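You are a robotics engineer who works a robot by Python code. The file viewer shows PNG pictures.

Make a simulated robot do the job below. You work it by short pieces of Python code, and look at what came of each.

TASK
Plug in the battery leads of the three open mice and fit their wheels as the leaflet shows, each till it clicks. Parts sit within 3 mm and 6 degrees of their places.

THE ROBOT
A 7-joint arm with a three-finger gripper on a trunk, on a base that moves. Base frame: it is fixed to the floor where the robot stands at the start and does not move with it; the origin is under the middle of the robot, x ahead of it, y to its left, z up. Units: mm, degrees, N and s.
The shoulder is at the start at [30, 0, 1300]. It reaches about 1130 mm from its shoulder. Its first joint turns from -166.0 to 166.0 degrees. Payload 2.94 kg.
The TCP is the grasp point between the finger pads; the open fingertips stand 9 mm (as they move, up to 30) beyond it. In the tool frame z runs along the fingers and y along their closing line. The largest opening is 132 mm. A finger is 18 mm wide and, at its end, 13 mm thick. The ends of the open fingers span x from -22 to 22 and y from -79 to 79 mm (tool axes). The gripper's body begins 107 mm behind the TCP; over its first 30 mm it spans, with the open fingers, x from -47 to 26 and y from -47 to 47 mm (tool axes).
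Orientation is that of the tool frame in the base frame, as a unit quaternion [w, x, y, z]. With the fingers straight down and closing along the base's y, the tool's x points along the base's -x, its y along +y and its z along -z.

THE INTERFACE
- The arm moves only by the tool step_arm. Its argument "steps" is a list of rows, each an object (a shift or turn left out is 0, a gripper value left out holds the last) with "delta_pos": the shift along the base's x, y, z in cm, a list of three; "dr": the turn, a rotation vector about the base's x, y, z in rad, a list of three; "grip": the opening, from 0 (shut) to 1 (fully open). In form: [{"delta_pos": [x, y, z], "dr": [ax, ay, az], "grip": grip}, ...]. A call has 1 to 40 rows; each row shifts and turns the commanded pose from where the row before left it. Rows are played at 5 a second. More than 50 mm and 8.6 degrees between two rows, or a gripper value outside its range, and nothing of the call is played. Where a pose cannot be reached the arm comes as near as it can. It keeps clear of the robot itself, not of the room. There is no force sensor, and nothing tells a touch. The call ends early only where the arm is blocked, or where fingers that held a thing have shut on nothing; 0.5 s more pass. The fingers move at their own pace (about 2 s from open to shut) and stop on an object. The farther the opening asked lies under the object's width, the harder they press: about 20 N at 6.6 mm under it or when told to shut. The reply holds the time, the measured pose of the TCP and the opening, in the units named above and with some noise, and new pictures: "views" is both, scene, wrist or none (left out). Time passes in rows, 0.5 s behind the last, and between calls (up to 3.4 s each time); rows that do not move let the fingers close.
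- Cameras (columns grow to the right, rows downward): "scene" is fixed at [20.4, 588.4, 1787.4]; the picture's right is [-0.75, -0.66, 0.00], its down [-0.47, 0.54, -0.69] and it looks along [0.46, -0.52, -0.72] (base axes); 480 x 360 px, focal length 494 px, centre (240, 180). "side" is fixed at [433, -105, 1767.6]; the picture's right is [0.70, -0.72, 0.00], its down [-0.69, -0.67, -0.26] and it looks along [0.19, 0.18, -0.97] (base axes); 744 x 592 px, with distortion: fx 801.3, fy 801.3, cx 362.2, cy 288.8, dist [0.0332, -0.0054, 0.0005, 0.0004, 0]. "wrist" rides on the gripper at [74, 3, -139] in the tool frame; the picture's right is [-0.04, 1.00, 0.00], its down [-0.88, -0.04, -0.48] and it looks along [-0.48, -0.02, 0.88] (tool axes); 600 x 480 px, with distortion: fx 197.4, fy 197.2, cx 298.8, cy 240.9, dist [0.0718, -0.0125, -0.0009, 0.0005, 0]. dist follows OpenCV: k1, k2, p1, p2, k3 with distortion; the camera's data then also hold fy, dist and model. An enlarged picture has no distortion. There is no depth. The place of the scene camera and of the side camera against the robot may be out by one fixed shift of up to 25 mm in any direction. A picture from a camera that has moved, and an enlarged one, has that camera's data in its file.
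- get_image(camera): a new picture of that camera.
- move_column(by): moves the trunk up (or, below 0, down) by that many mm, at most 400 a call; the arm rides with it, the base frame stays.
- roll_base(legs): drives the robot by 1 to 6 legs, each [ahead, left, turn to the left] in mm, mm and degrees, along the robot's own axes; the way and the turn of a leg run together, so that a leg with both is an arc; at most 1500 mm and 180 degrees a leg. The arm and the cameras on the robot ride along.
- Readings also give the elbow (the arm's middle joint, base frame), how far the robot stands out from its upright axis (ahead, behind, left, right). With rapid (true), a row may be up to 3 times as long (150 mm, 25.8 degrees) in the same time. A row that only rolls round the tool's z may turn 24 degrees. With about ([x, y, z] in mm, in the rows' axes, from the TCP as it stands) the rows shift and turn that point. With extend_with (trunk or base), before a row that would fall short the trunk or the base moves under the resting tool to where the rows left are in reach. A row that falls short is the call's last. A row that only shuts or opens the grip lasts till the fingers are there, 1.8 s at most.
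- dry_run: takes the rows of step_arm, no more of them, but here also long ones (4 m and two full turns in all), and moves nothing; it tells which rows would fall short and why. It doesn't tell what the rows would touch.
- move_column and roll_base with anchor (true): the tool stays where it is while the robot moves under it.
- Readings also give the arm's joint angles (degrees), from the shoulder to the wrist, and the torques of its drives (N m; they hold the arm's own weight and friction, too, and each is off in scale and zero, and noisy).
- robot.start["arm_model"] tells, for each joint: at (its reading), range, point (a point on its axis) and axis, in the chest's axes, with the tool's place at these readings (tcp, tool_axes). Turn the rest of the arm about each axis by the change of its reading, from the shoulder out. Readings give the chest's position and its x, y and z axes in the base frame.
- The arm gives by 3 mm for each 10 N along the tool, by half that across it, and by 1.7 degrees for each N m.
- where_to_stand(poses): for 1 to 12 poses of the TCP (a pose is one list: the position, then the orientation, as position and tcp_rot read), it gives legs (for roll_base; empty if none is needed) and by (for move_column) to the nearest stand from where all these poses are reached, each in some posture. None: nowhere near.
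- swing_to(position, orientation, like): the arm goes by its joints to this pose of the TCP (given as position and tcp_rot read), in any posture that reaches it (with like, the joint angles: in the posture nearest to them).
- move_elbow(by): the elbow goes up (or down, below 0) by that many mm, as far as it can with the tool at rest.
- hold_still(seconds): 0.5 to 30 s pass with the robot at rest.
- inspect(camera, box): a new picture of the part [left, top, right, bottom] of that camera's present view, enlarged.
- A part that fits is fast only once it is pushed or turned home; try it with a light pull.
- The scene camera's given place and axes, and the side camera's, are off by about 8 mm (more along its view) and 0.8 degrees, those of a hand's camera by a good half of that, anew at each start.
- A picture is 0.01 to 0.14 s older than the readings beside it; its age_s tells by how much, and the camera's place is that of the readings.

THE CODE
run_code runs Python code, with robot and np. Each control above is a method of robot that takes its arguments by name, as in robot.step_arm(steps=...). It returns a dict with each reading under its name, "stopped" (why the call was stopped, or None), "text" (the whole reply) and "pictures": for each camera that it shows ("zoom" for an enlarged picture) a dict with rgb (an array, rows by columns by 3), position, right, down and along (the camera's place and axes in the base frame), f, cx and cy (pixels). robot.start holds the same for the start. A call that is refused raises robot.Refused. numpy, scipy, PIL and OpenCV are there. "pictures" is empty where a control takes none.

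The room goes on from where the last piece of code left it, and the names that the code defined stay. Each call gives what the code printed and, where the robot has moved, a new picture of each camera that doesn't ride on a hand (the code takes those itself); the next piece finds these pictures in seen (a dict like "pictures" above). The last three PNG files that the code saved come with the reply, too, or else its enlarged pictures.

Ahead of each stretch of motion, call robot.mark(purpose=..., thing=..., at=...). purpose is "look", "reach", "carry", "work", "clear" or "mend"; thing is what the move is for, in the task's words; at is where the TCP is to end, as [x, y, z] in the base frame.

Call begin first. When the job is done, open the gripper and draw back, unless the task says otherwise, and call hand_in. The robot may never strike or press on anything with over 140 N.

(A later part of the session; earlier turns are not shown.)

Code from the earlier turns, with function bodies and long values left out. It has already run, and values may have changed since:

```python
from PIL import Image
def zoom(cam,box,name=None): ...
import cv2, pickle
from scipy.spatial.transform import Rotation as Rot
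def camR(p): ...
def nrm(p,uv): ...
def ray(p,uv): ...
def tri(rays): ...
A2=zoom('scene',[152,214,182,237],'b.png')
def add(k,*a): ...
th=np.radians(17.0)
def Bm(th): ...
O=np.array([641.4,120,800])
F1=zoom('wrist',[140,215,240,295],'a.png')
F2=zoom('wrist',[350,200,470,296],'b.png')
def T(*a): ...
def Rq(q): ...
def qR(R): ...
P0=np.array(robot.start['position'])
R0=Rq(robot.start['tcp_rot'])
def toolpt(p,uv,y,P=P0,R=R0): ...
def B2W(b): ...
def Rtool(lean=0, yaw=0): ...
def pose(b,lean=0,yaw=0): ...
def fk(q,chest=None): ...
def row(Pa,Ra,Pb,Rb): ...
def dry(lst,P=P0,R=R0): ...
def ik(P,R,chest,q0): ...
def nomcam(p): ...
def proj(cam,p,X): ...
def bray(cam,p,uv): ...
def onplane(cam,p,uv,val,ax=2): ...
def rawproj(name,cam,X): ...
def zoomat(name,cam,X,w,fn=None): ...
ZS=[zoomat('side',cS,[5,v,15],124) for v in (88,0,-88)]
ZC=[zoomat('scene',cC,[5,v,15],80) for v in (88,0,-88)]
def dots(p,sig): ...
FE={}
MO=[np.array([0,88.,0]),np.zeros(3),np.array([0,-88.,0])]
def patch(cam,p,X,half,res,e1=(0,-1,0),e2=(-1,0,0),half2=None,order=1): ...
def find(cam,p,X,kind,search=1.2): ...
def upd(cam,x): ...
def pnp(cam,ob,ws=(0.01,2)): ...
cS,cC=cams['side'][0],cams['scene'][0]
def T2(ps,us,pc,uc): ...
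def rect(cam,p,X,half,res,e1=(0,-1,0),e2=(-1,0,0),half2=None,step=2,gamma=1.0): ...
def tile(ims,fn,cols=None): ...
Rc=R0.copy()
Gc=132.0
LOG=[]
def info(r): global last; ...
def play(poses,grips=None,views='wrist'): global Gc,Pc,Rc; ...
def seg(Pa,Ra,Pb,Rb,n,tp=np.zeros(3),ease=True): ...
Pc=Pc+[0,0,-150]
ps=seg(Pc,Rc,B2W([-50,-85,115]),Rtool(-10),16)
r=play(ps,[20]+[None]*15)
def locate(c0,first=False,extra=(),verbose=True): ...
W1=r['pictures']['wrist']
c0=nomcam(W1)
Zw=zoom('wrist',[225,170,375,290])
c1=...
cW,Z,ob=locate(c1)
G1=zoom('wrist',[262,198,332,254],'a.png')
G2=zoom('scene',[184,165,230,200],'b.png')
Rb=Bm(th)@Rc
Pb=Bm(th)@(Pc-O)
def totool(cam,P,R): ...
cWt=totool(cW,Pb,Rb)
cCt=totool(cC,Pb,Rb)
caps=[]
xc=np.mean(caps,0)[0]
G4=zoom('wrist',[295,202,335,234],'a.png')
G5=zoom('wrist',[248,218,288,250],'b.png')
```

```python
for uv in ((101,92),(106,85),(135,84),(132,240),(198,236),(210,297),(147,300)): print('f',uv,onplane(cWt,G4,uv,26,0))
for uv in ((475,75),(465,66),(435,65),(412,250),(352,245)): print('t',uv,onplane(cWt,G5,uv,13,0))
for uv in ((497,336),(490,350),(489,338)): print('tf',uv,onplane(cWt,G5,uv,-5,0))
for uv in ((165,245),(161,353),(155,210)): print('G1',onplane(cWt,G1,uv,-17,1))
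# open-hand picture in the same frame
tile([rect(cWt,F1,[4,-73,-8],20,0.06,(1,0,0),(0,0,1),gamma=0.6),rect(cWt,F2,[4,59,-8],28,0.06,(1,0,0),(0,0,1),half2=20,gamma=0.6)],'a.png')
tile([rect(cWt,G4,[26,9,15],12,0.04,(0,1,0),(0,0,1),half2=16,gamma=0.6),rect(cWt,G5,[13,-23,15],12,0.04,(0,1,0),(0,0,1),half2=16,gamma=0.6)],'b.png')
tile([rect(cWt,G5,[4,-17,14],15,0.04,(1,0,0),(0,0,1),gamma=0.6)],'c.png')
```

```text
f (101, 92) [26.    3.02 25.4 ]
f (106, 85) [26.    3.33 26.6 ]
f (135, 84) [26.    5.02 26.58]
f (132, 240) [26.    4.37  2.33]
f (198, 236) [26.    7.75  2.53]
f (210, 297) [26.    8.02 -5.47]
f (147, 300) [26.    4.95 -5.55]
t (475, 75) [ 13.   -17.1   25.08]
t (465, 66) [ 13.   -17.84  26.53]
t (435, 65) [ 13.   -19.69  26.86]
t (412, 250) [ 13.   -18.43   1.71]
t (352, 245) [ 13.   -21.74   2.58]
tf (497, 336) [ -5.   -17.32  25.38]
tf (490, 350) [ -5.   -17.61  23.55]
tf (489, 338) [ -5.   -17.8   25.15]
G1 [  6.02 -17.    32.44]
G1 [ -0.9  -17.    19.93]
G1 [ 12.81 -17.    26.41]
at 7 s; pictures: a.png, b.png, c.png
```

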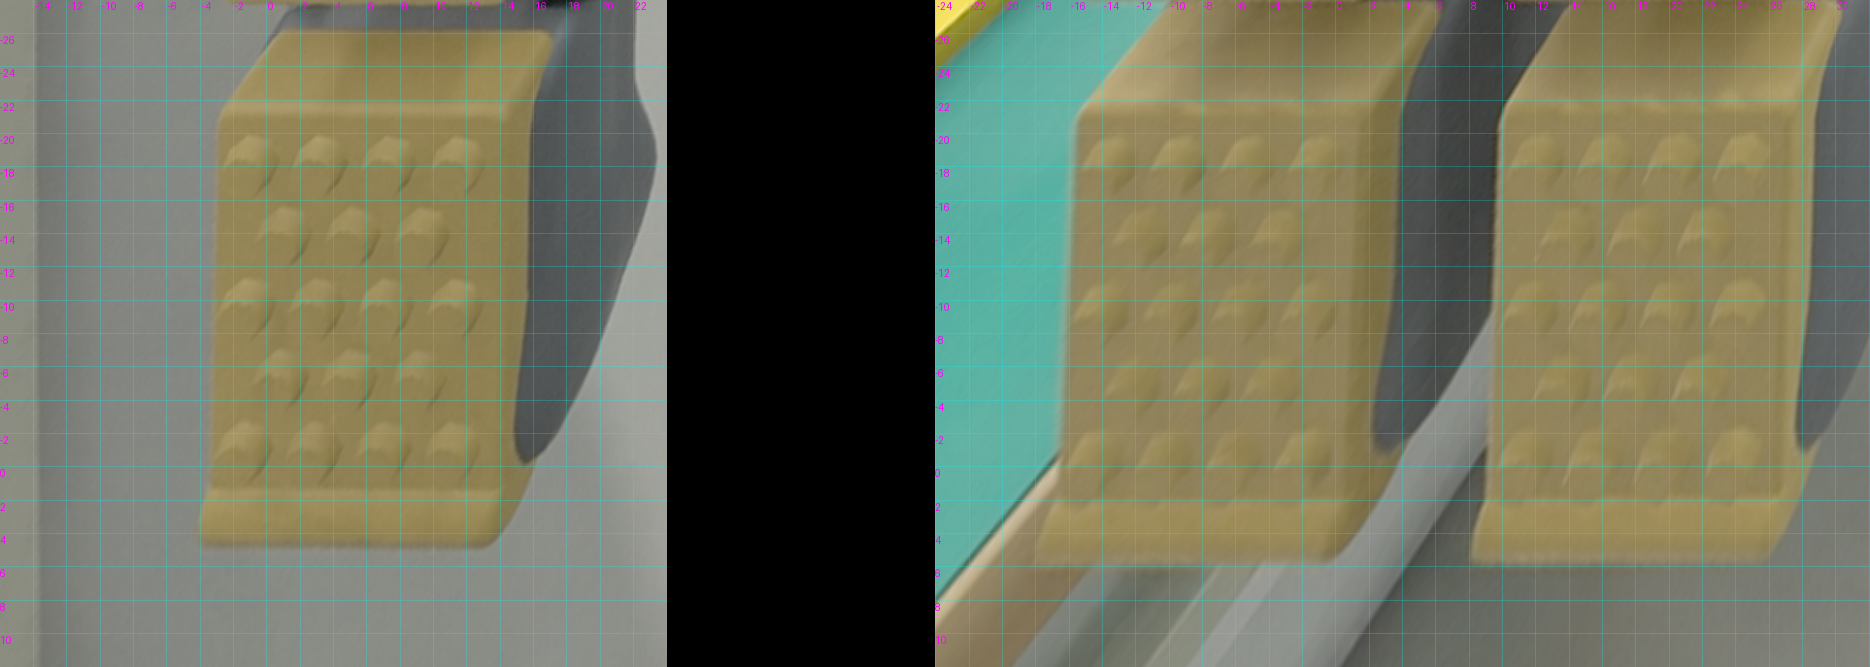

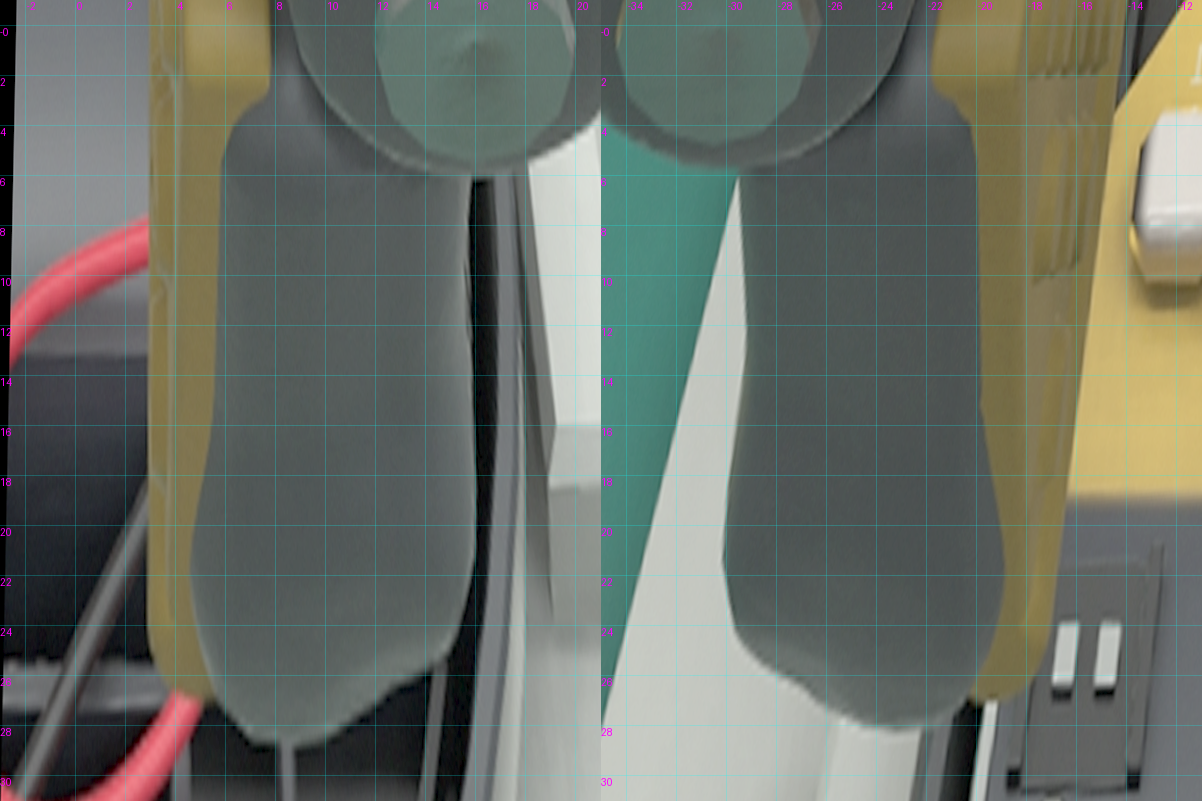

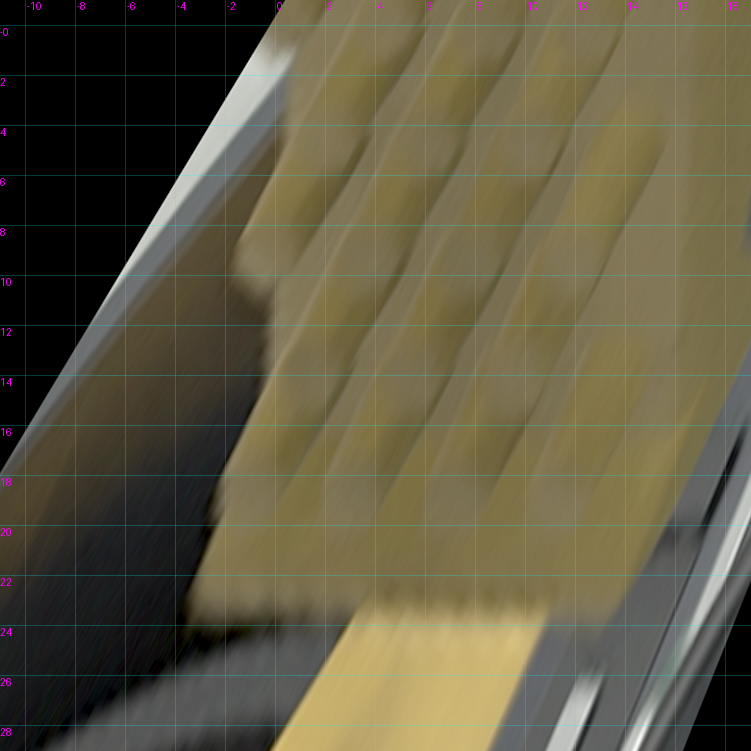

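```python
HE=(cWt[0]-np.array([4.2,-7.1,-3.3]),cWt[1])
def toolpose(cam):
    R=cam[1].T@HE[1]; return cam[0]-R@HE[0],R
def camof(P,R): return (P+R@HE[0],HE[1]@R.T)
print(toolpose(cW))
o,d=bray(cC,A2,(352,28)); M=np.array([1,-1,1])
print('peak',tri([(o*M,d*M),bray(cS,ZS[1],(263.5,169))]))
ims=[]
for z in (16,19):
    ims+= [rect(cS,ZS[1],[20,26,z],14,0.07,half2=30,gamma=0.55,step=4),rect(cC,ZC[1],[20,26,z],14,0.07,half2=30,gamma=0.55,step=4),rect(cW,Z[1],[20,26,z],14,0.07,half2=30,gamma=0.55,step=4)]
tile(ims[:3],'a.png');tile(ims[3:],'b.png')
tile([rect(cW,Z[0],[28,88+10.6,19],9,0.035,(1,0,0),(0,0,-1),step=1),rect(cW,Z[1],[28,10.6,19],9,0.035,(1,0,0),(0,0,-1),step=1),rect(cW,Z[0],[-19,88+7.8,24],9,0.035,(1,0,0),(0,0,-1),step=1),rect(cW,Z[1],[23,13,19],9,0.035,(0,-1,0),(0,0,-1),step=1)],'c.png',2)
```

```text
(array([-54.71, -92.1 , 117.52]), array([[-0.98, -0.  ,  0.17],
       [-0.  ,  1.  ,  0.  ],
       [-0.17, -0.  , -0.98]]))
peak (array([18.17, 31.08, 24.4 ]), [0.11860566829013129, 0.11860566829017843])
at 7 s; pictures: a.png, b.png, c.png
```

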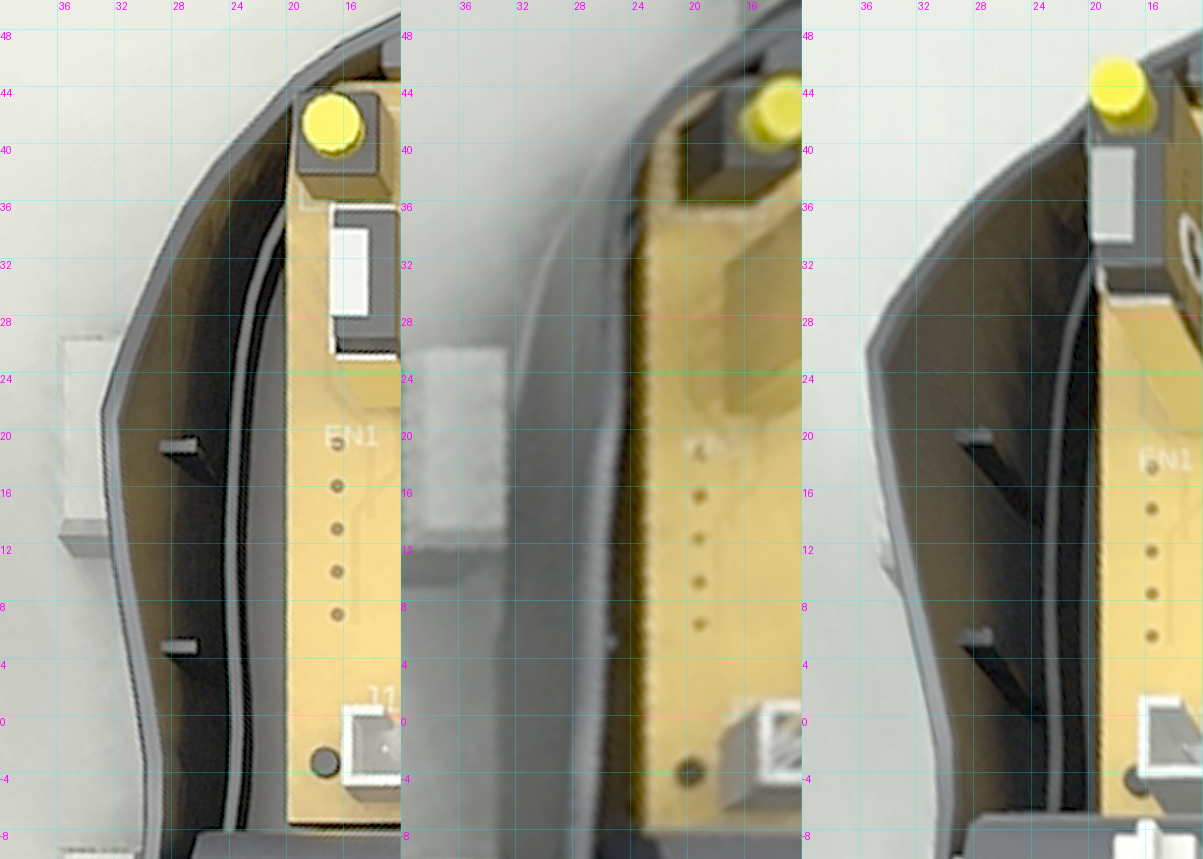

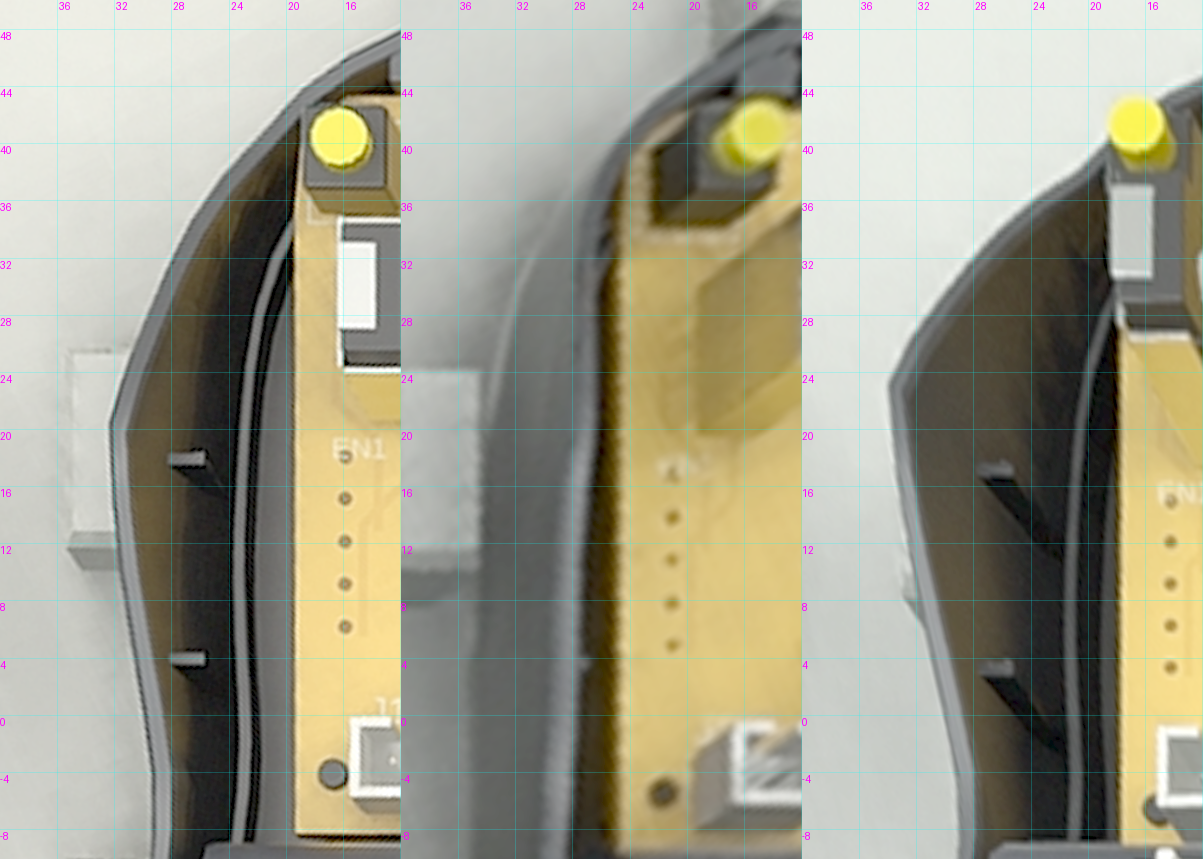

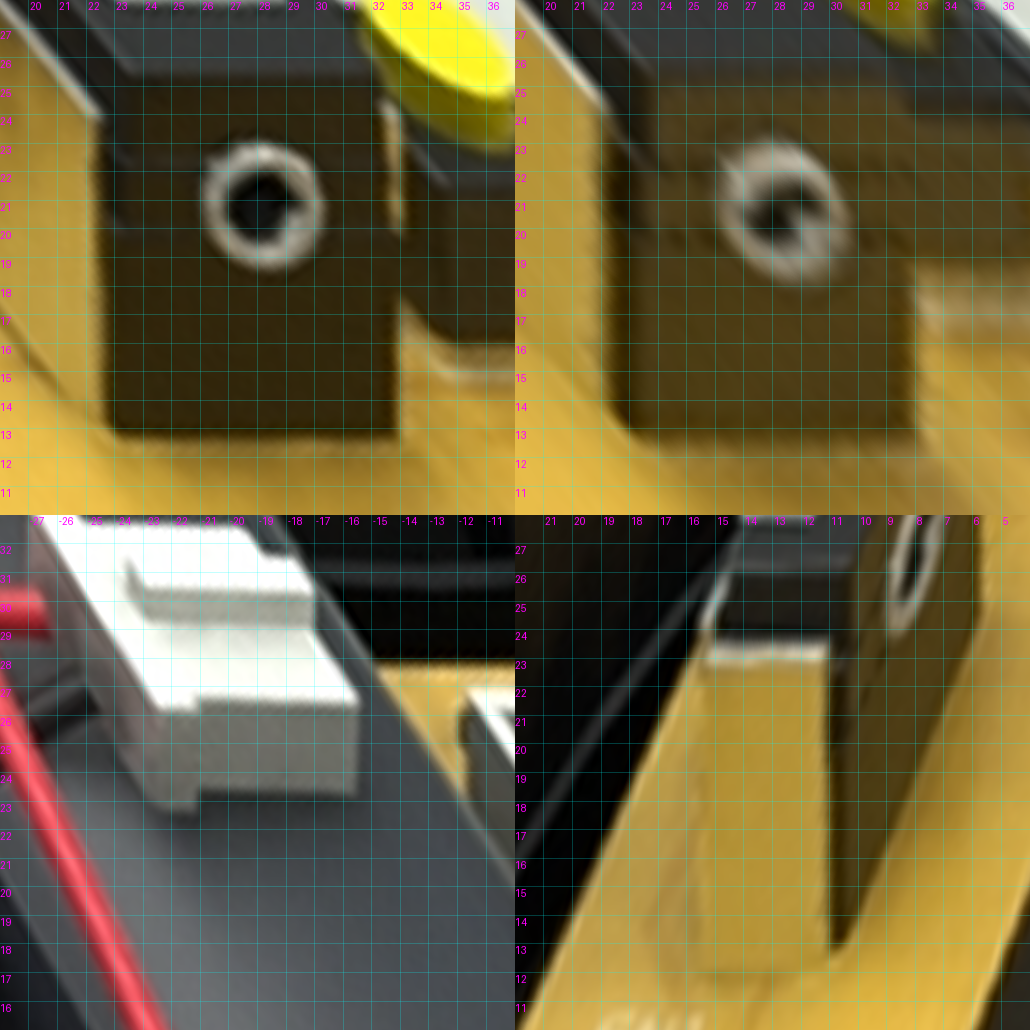

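```python
def Rl(lean=0,yaw=0,roll=0):
    return Rot.from_euler('x',roll,degrees=True).as_matrix()@Rot.from_euler('y',lean,degrees=True).as_matrix()@Rot.from_euler('z',yaw,degrees=True).as_matrix()@np.diag([-1.,1,-1])
def angs(R): return Rot.from_matrix(R@np.diag([-1.,1,-1])).as_euler('XYZ',degrees=True)  # roll, lean, yaw
def cmdb(): return Bm(th)@(Pc-O),Bm(th)@Rc
TP=np.array([-7.0,0,28.7])
def setoff(cam,k=1.0):
    global OFF,DR
    P,R=toolpose(cam);Pb,Rb=cmdb()
    OFF=(P+R@TP)-(Pb+Rb@TP); DR=R@Rb.T
    print('off',OFF,np.degrees(Rot.from_matrix(DR).as_rotvec()))
def tocmd(X,R):
    Rb=DR.T@R; return B2W(np.array(X,float)-OFF-Rb@TP),Bm(th).T@Rb
def path(wps):
    P,R=Pc,Rc;out=[]
    for w in wps:
        Pb,Rb=tocmd(w[0],w[1]); out+=seg(P,R,Pb,Rb,w[2],TP,w[3] if len(w)>3 else True); P,R=Pb,Rb
    return out
TF=patch(HE,G4,np.array([23.6,23.0,0.3]),5,0.05,(0,1,0),(0,0,1))[0]
TT=patch(HE,G5,np.array([10.6,-22.8,0.3]),5,0.05,(0,1,0),(0,0,1))[0]
def capsnow(p):
    out=[]
    for Tm,X in ((TF,[23.6,19,0]),(TT,[10.6,-19,0])):
        im,G,ok=patch(HE,p,np.array(X,float),13,0.05,(0,1,0),(0,0,1),half2=9)
        s=cv2.matchTemplate(im,Tm,cv2.TM_CCOEFF_NORMED);y,x=np.unravel_index(s.argmax(),s.shape)
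        out.append(np.r_[G[y+100,x+100][1:],s.max()])
    return np.array(out)
def look(tag=''):
    global cW,Zm,ZF,Pa,Ra
    Pb,Rb=cmdb(); R=DR@Rb; X=Pb+Rb@TP+OFF
    cW,Zm,ob=locate(camof(X-R@TP,R),verbose=False)
    Pa,Ra=toolpose(cW); ZF=zoom('wrist',[240,195,340,275])
    print(tag,'n',len(ob),'tip',Pa+Ra@TP,'ang',angs(Ra),'dev',Pa+Ra@TP-X,'dang',angs(Ra)-angs(R),'caps',capsnow(ZF).ravel())
    LOG.append(dict(P=Pc.copy(),R=Rc.copy(),cam=cW,r={k:v for k,v in last.items() if k!='pictures'},ZF=ZF,tag=tag,nom=nomcam(ZF)))
setoff(cW)
m=MO[2]
ps=path([(m+[-22.3,11,32],Rl(-8),8)])
play(ps,[11]+[None]*7,views='none'); look()
H1=zoom('wrist',[268,222,308,254],'a.png')
H2=zoomat('scene',cC,m+[-22,15,30],40,'b.png')
Image.fromarray(ZF['rgb']).save('c.png')
```

```text
off [-4.71 -7.1   2.52] [-0. -0.  0.]
t 8.8 stop None pos [633.2, 44.2, 856.9] cmd [634.6  44.8 856.9] w 11.0 dR [ 0.09 -0.22  0.3 ] q [-3.2, 25.5, 28.7, 92.7, 5.0, 25.1, -18.4] tq [-4.21, -28.8, -23.37, -11.0, 0.49, -0.59, 0.03]
 n 25 tip [-22.12 -77.18  32.26] ang [ 0.36 -7.96  0.3 ] dev [ 0.18 -0.18  0.26] dang [0.36 0.04 0.3 ] caps [ 18.6   -0.5    0.86 -18.3   -0.6    0.81]
at 9 s; pictures: scene, side, a.png, b.png, c.png
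```

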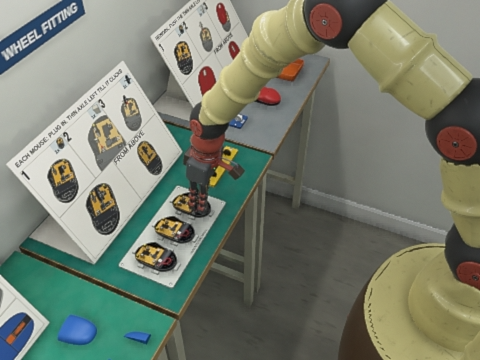

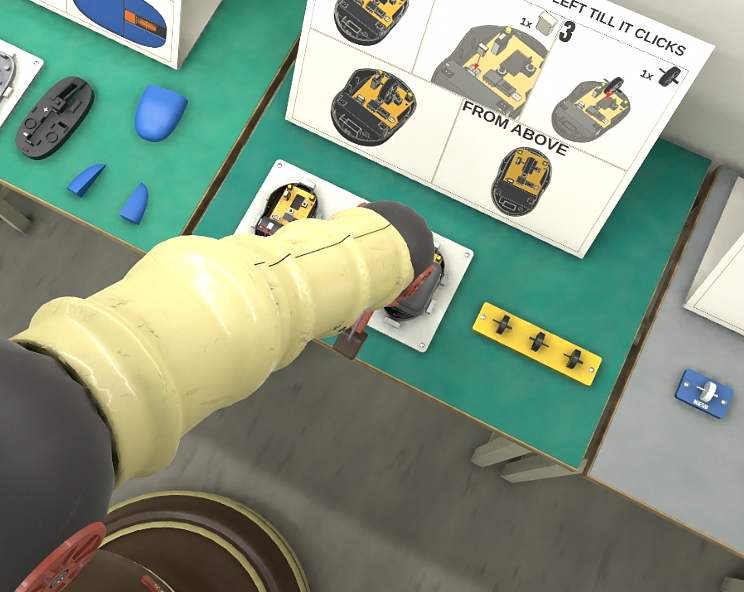

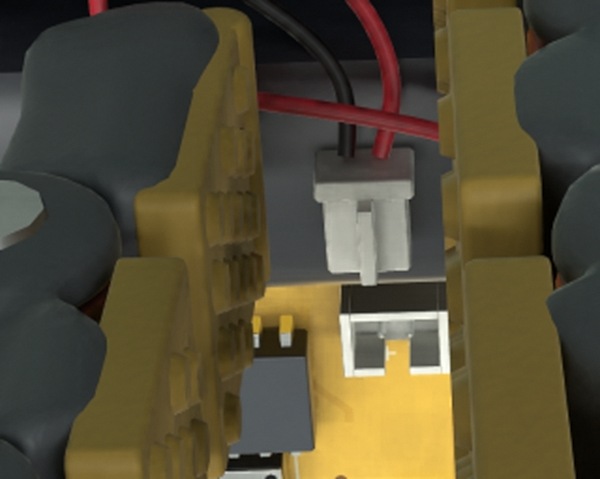

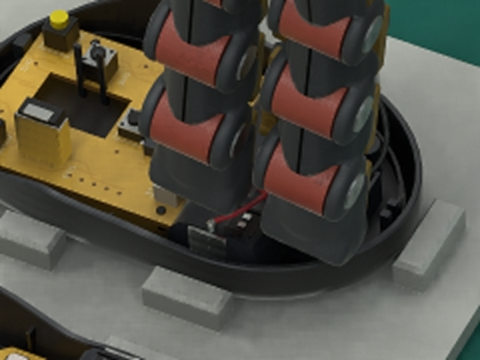

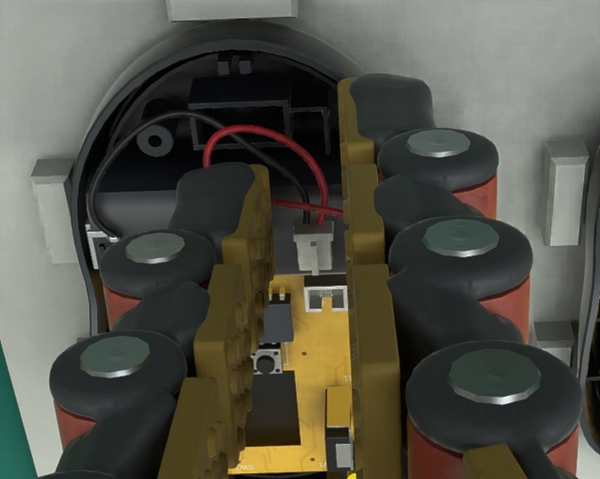

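```python
x,e=tri([bray(cW,ZF,(437,141)),bray(cC,H2,(354,192))]); print(Ra.T@(x-Pa),e)
x,e=tri([bray(cW,ZF,(460,235)),bray(cC,H2,(367,108))]); print(Ra.T@(x-Pa),e)
for uv,z in (((314,181),26.25),((415,179),26.25),((314,199),26.25),((328,272),25.9),((410,270),25.9),((316,150),22.7),((340,313),17.6),((344,376),17.6),((300,71),22.7)): print(uv,onplane(cW,H1,uv,z)-m)
setoff(cW)
play(path([(m+[-22.0,11,23.7],Rl(-8),6)]),views='none'); look()
H1=zoom('wrist',[268,222,308,254],'a.png')
H2=zoomat('scene',cC,m+[-22,15,30],40,'b.png')
```

```text
[23.41 18.29  0.58] [0.30256264277580724, 0.302562642775779]
[ 24.4   18.88 -27.85] [0.08086625243366334, 0.08086625243368376]
(314, 181) [-22.58   7.86  26.25]
(415, 179) [-22.45  14.36  26.25]
(314, 199) [-21.17   7.77  26.25]
(328, 272) [-15.05   8.28  25.9 ]
(410, 270) [-14.98  13.68  25.9 ]
(316, 150) [-22.6    7.88  22.7 ]
(340, 313) [-5.42  8.28 17.6 ]
(344, 376) [ 0.2   8.22 17.6 ]
(300, 71) [-28.71   7.26  22.7 ]
off [-4.52 -7.28  2.78] [0.32 0.04 0.29]
t 10.1 stop None pos [632.8, 44.8, 850.6] cmd [634.5  45.2 848.4] w 10.8 dR [-0.01 -0.26 -0.13] q [-3.4, 26.1, 29.0, 92.5, 3.9, 24.1, -16.8] tq [-3.67, -26.94, -20.98, -10.03, 0.45, -0.67, -0.04]
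 n 26 tip [-21.61 -77.44  25.71] ang [-0.29 -8.16 -0.26] dev [ 0.39 -0.44  2.01] dang [-0.29 -0.16 -0.26] caps [ 18.45  -0.55   0.81 -18.25  -0.65   0.86]
at 10 s; pictures: scene, side, a.png, b.png
```

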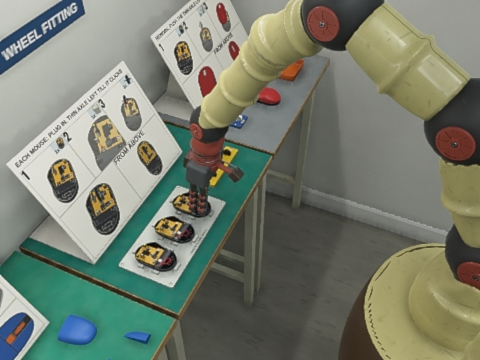

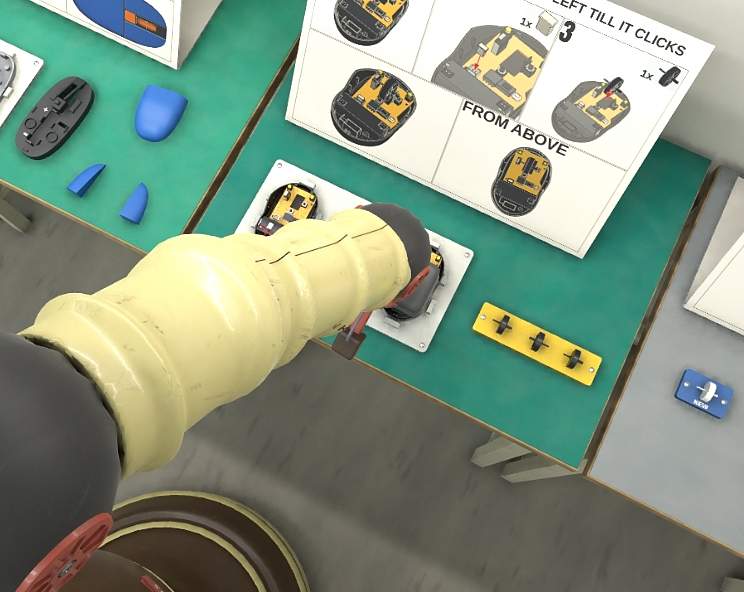

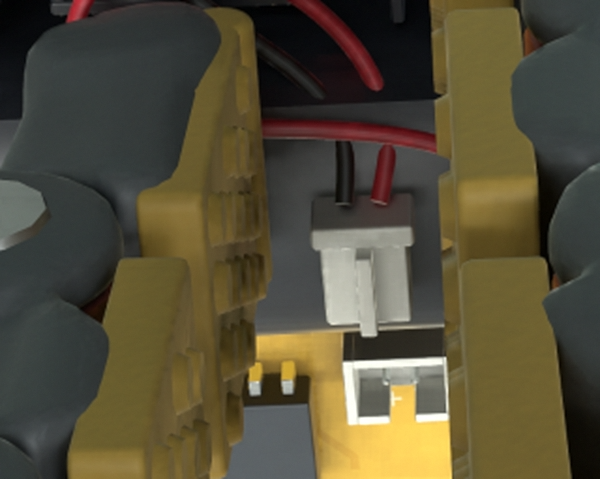

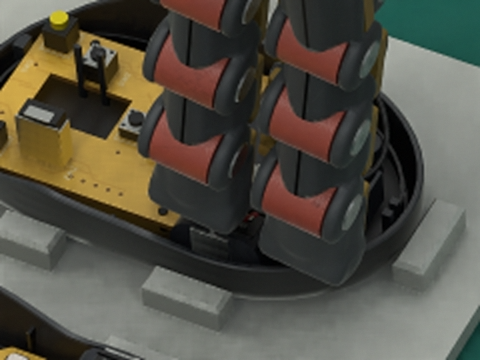

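```python
print(onplane(HE,F1,(188,223),10.6,0),onplane(HE,F2,(315,131),23.6,0),onplane(HE,F1,(188,223),-79,1),onplane(HE,F2,(315,131),79,1))
for uv,z in (((311,230),26.25),((414,227),26.25),((311,250),26.25),((326,323),25.9),((410,320),25.9),((313,197),22.7),((300,105),22.7)): print(uv,onplane(cW,H1,uv,z)-m)
H2=zoomat('scene',cC,m+[-20,24,25],22,'b.png')
tile([rect(HE,F1,[9,-73,-5],14,0.04,(0,1,0),(0,0,1),half2=20,gamma=0.6),rect(HE,F2,[22,73,-5],14,0.04,(0,1,0),(0,0,1),half2=20,gamma=0.6)],'a.png')
tile([rect(cC,H2,m+[-22,26,24],18,0.04,(-1,0,0),(0,0,-1),half2=12,gamma=0.45)],'b.png')
```

```text
[ 10.6  -78.32 -19.85] [ 23.6   78.45 -19.89] [ 10.08 -79.   -18.96] [ 23.16  79.   -18.96]
(311, 230) [-22.86   7.69  26.25]
(414, 227) [-22.79  14.12  26.25]
(311, 250) [-21.32   7.57  26.25]
(326, 323) [-15.27   8.05  25.9 ]
(410, 320) [-15.26  13.43  25.9 ]
(313, 197) [-22.89   7.67  22.7 ]
(300, 105) [-29.86   7.39  22.7 ]
at 10 s; pictures: a.png, b.png
```

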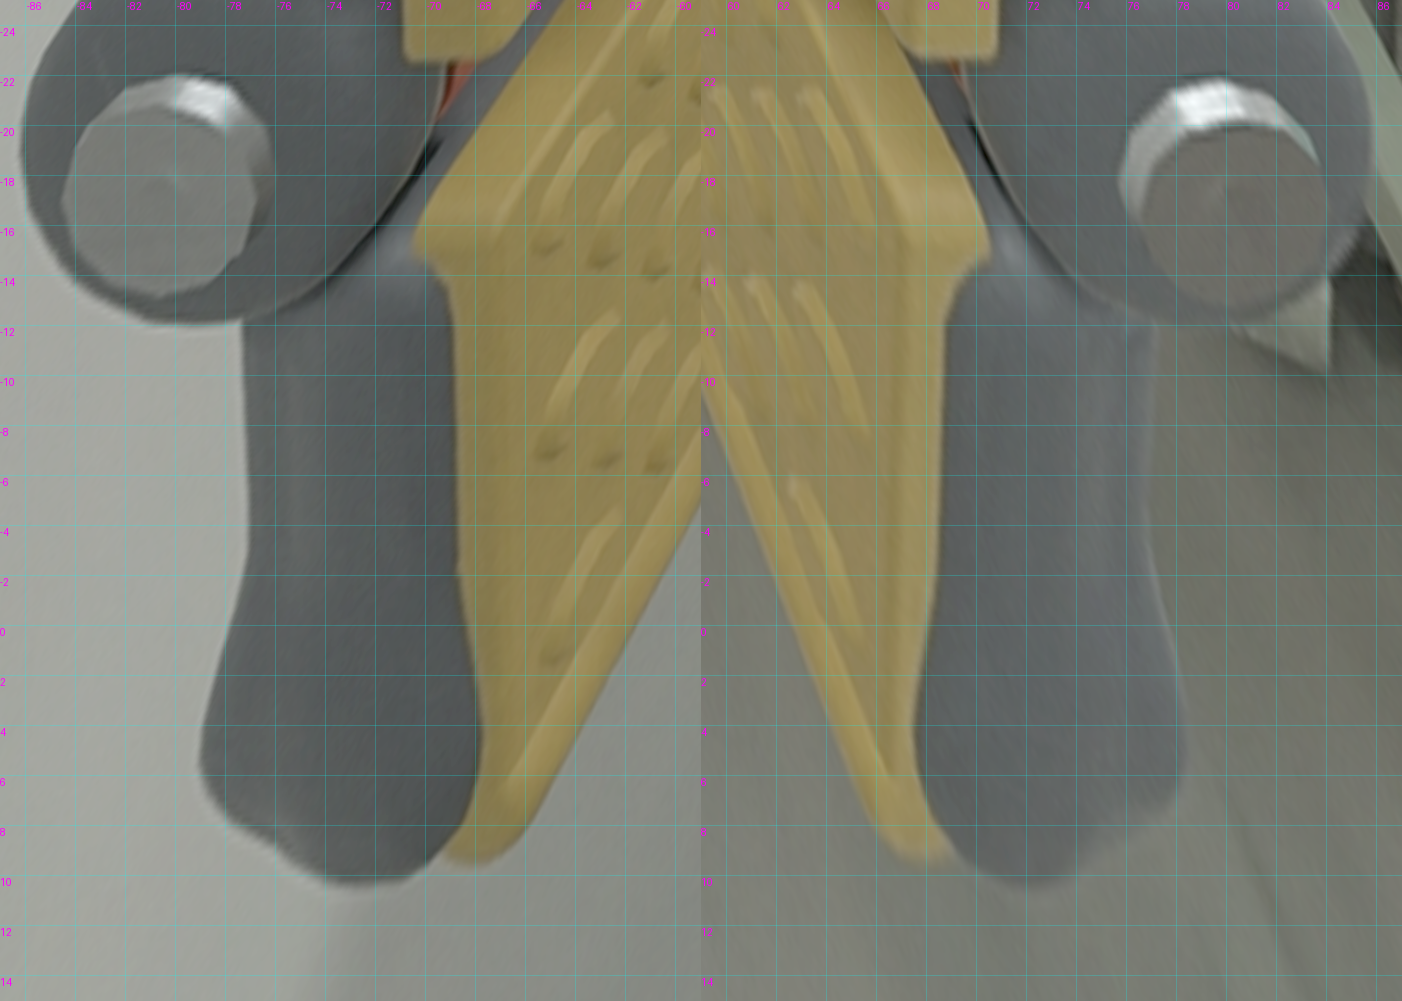

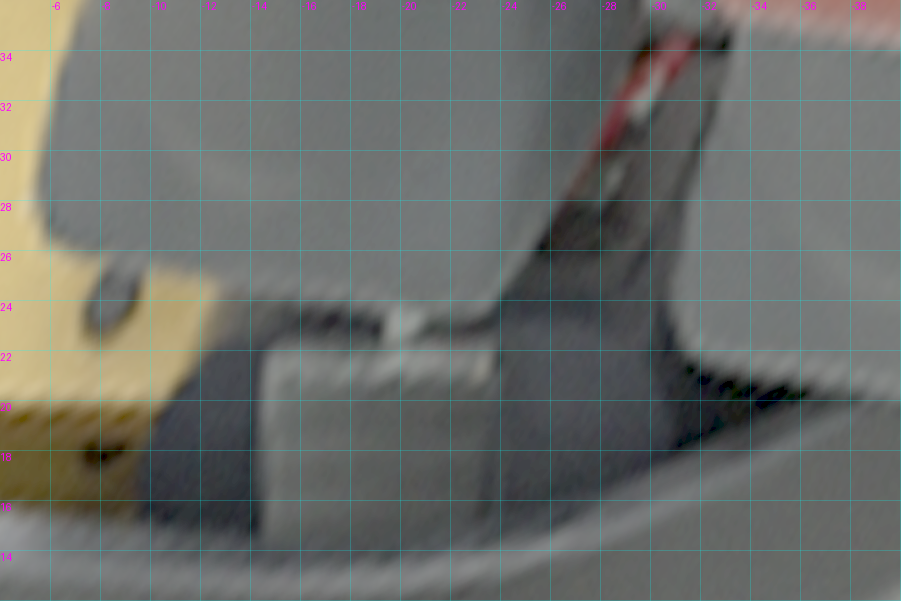

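```python
OFF=np.array([-4.5,-7.45,2.7]); DR=np.eye(3)
play(path([(m+[-21.8,11,23.4],Rl(-2),5)]),views='none'); look()
H1=zoom('wrist',[268,222,308,254],'a.png')
H2=zoomat('scene',cC,m+[-20,24,25],22)
tile([rect(cC,H2,m+[-22,26,24],18,0.04,(-1,0,0),(0,0,-1),half2=12,gamma=0.45)],'b.png')
Image.fromarray(ZF['rgb']).save('c.png')
```

```text
t 11.6 stop None pos [636.1, 46.6, 850.4] cmd [637.5  46.1 849.1] w 10.8 dR [0.14 0.17 0.14] q [-4.0, 29.8, 26.4, 88.2, 1.1, 33.5, -14.0] tq [-3.96, -28.32, -21.49, -9.22, 0.48, -0.61, 0.03]
 n 25 tip [-21.34 -76.51  25.21] ang [ 0.22 -1.84  0.11] dev [0.46 0.49 1.81] dang [0.22 0.16 0.11] caps [ 18.45  -0.6    0.83 -18.1   -0.65   0.89]
at 12 s; pictures: scene, side, a.png, b.png, c.png
```

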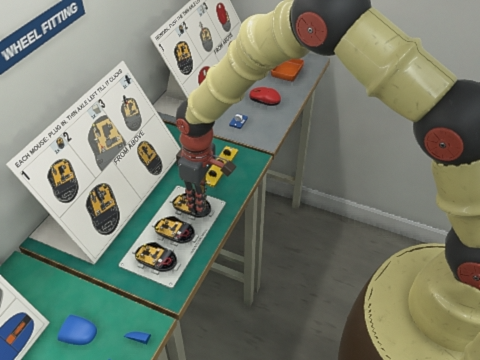

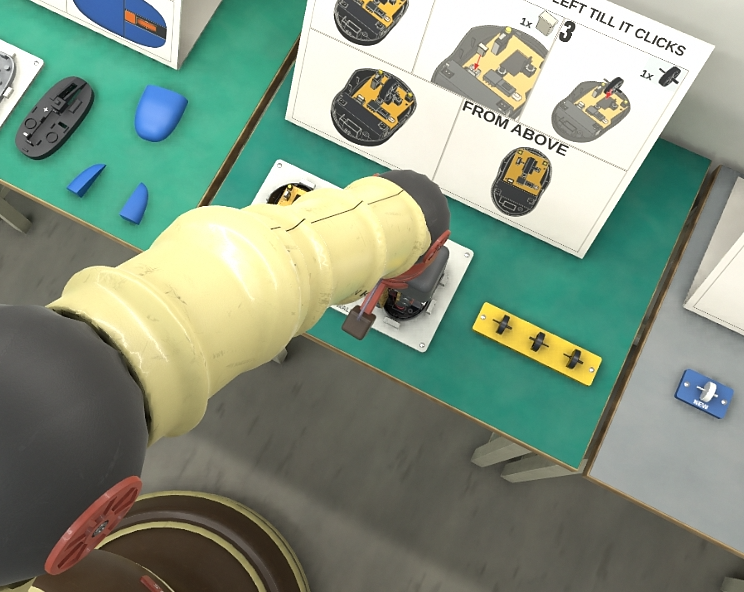

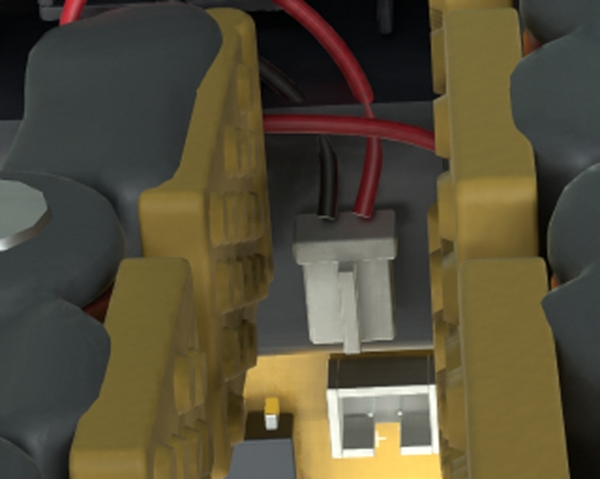

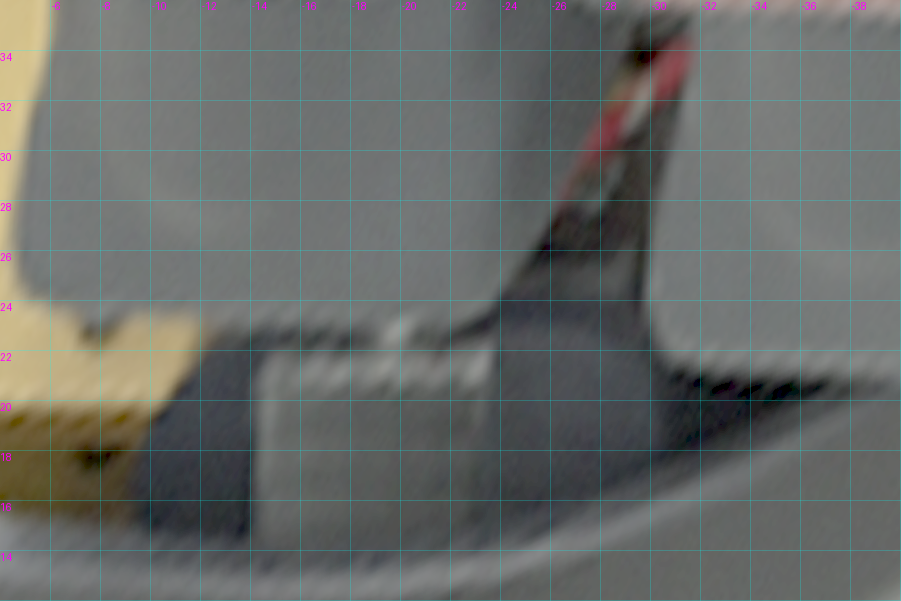

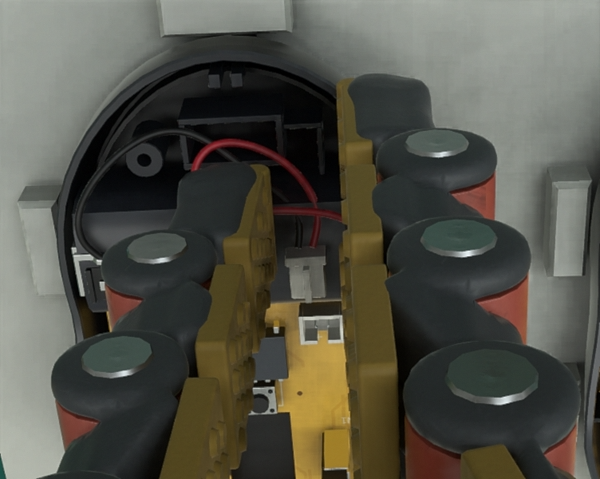

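```python
K1=zoomat('wrist',cW,[-22,18,23],36,'a.png')
c_,Z_=LOG[0]['cam'],LOG[0]['Z']
tile([rect(cS,ZS[1],[-23,19,23.3],9,0.035,step=1,gamma=0.5),rect(cC,ZC[1],[-23,19,23.3],9,0.035,step=1,gamma=0.5),rect(cW,K1,[-23,19,23.3],9,0.035,step=1,gamma=0.5),rect(cW,Zm[0],[-23,88+19,23.3],9,0.035,step=1,gamma=0.5)],'b.png',2)
K2=zoomat('wrist',cW,[-22,88+18,23],40,'c.png')
```

```text
at 12 s; pictures: a.png, b.png, c.png
```

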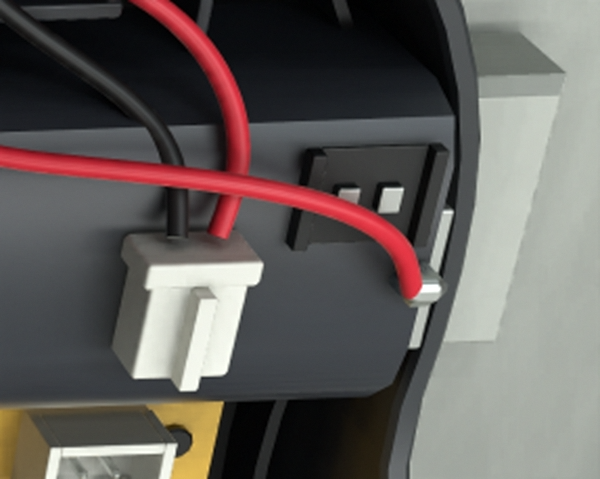

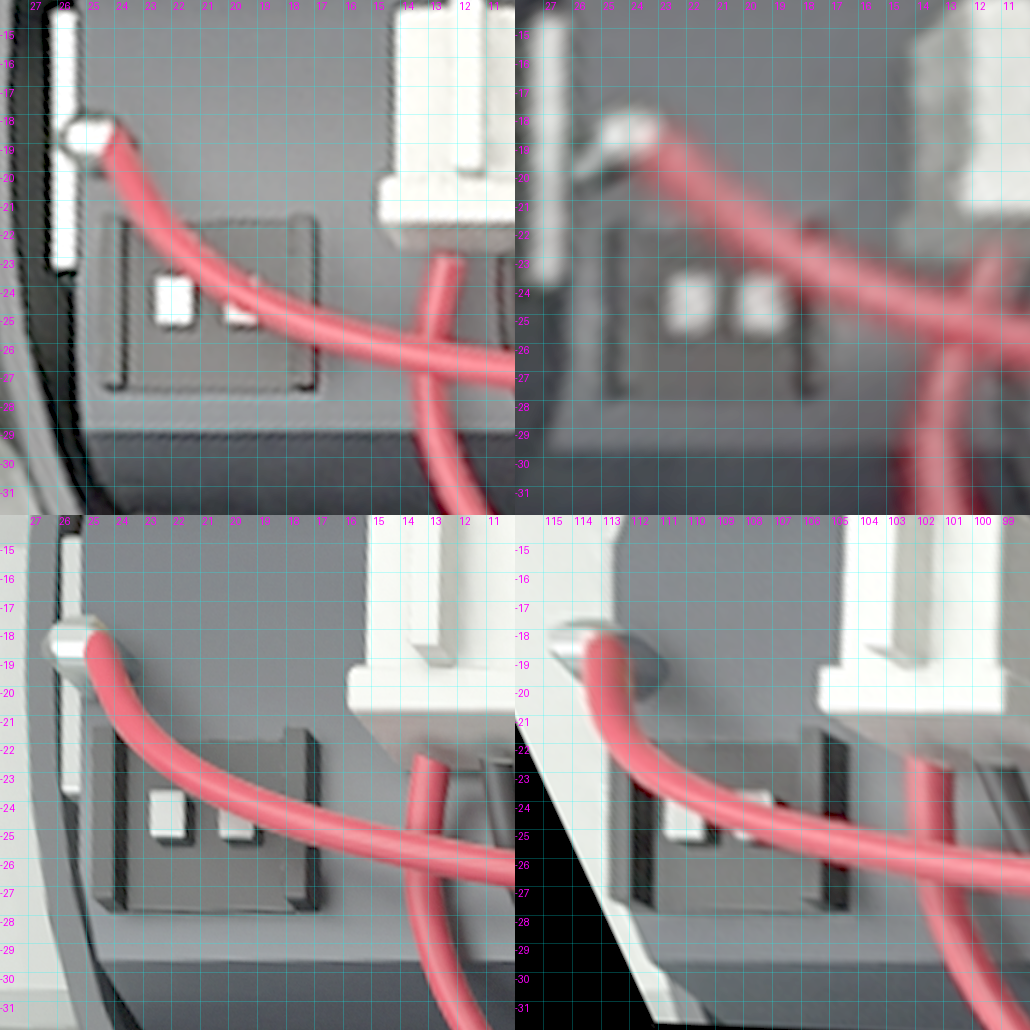

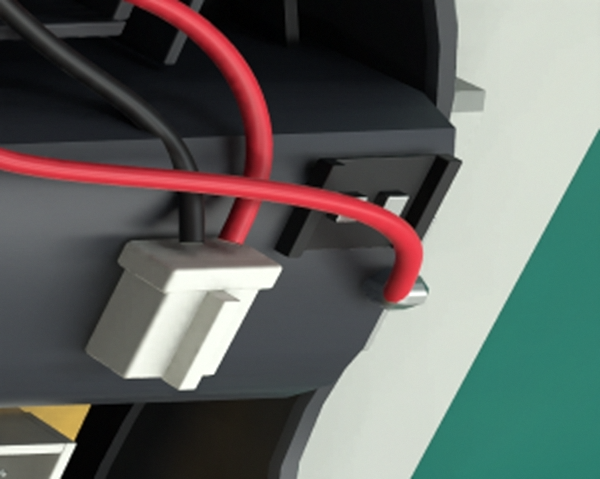

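```python
H3=zoomat('scene',cC,Pa+Ra@np.array([15,18,-5]),40,'b.png')
cCt=totool(cC,Pa,Ra)
tile([rect(HE,ZF,[23.6,16,-2],13,0.07,(0,1,0),(0,0,1),half2=36,gamma=0.6),rect(cCt,H3,[23.6,16,-2],13,0.07,(0,1,0),(0,0,1),half2=36,gamma=0.6)],'a.png')
```

```text
at 12 s; pictures: b.png, a.png
```

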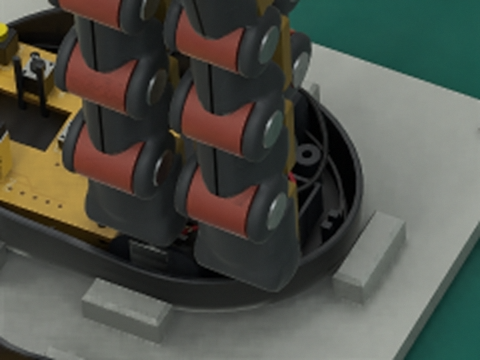

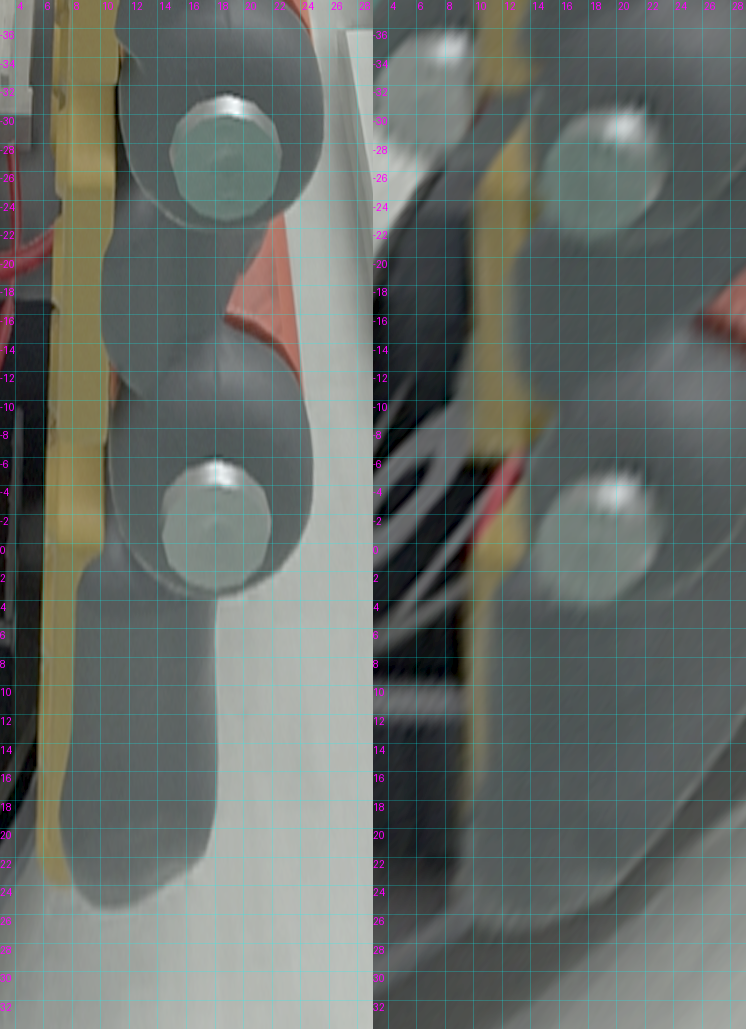

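```python
ps=path([(m+[-22.0,10.7,23.2],Rl(-2),1)])
play(ps+ps*2,[None,3.5,None],views='none'); look()
H1=zoom('wrist',[272,226,304,252],'a.png')
Image.fromarray(ZF['rgb']).save('c.png')
```

```text
t 12.8 stop None pos [636.0, 46.6, 850.7] cmd [637.4  45.7 848.9] w 0.1 dR [ 0.29 -0.04  0.03] q [-3.9, 29.7, 26.4, 88.3, 1.2, 33.4, -14.1] tq [-3.41, -27.7, -21.33, -9.81, 0.12, -0.38, 0.06]
 n 23 tip [-20.83 -76.31  24.73] ang [ 0.45 -1.92  0.19] dev [1.17 0.99 1.53] dang [0.45 0.08 0.19] caps [ 12.5   -2.4    0.8  -12.25  -2.5    0.84]
at 13 s; pictures: scene, side, a.png, c.png
```

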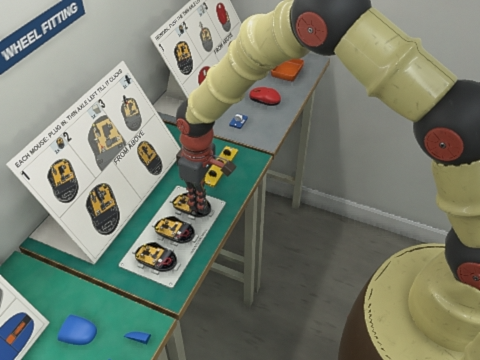

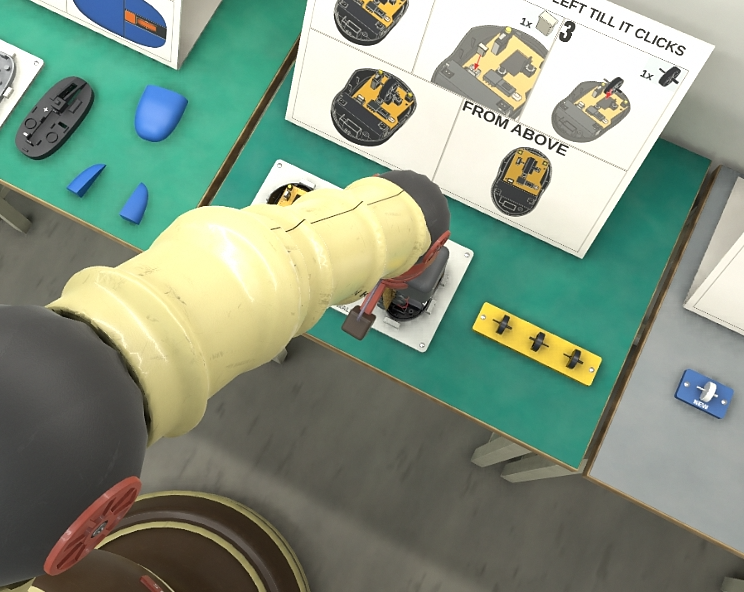

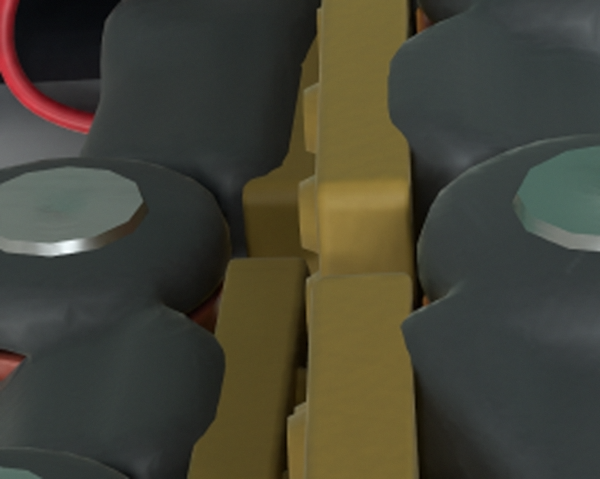

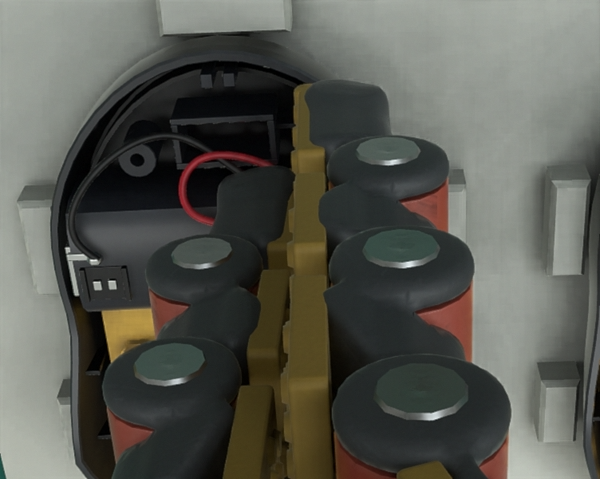

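```python
r=robot.hold_still(seconds=0.5); info(r); look()
zoomat('side',cS,m+[-22,5,24],50,'a.png')
zoomat('scene',cC,m+[-22,10,25],34,'b.png')
```

```text
t 13.3 stop None pos [636.2, 46.3, 850.8] cmd [637.4  45.7 848.9] w 0.1 dR [ 0.17 -0.06 -0.09] q [-4.0, 29.7, 26.4, 88.3, 1.1, 33.3, -14.0] tq [-4.25, -27.58, -20.57, -9.14, 0.31, -0.35, 0.03]
 n 23 tip [-20.77 -76.67  24.88] ang [ 0.36 -1.96  0.15] dev [1.23 0.63 1.68] dang [0.36 0.04 0.15] caps [ 12.5   -2.4    0.8  -12.25  -2.5    0.83]
at 13 s; pictures: scene, side, a.png, b.png
```

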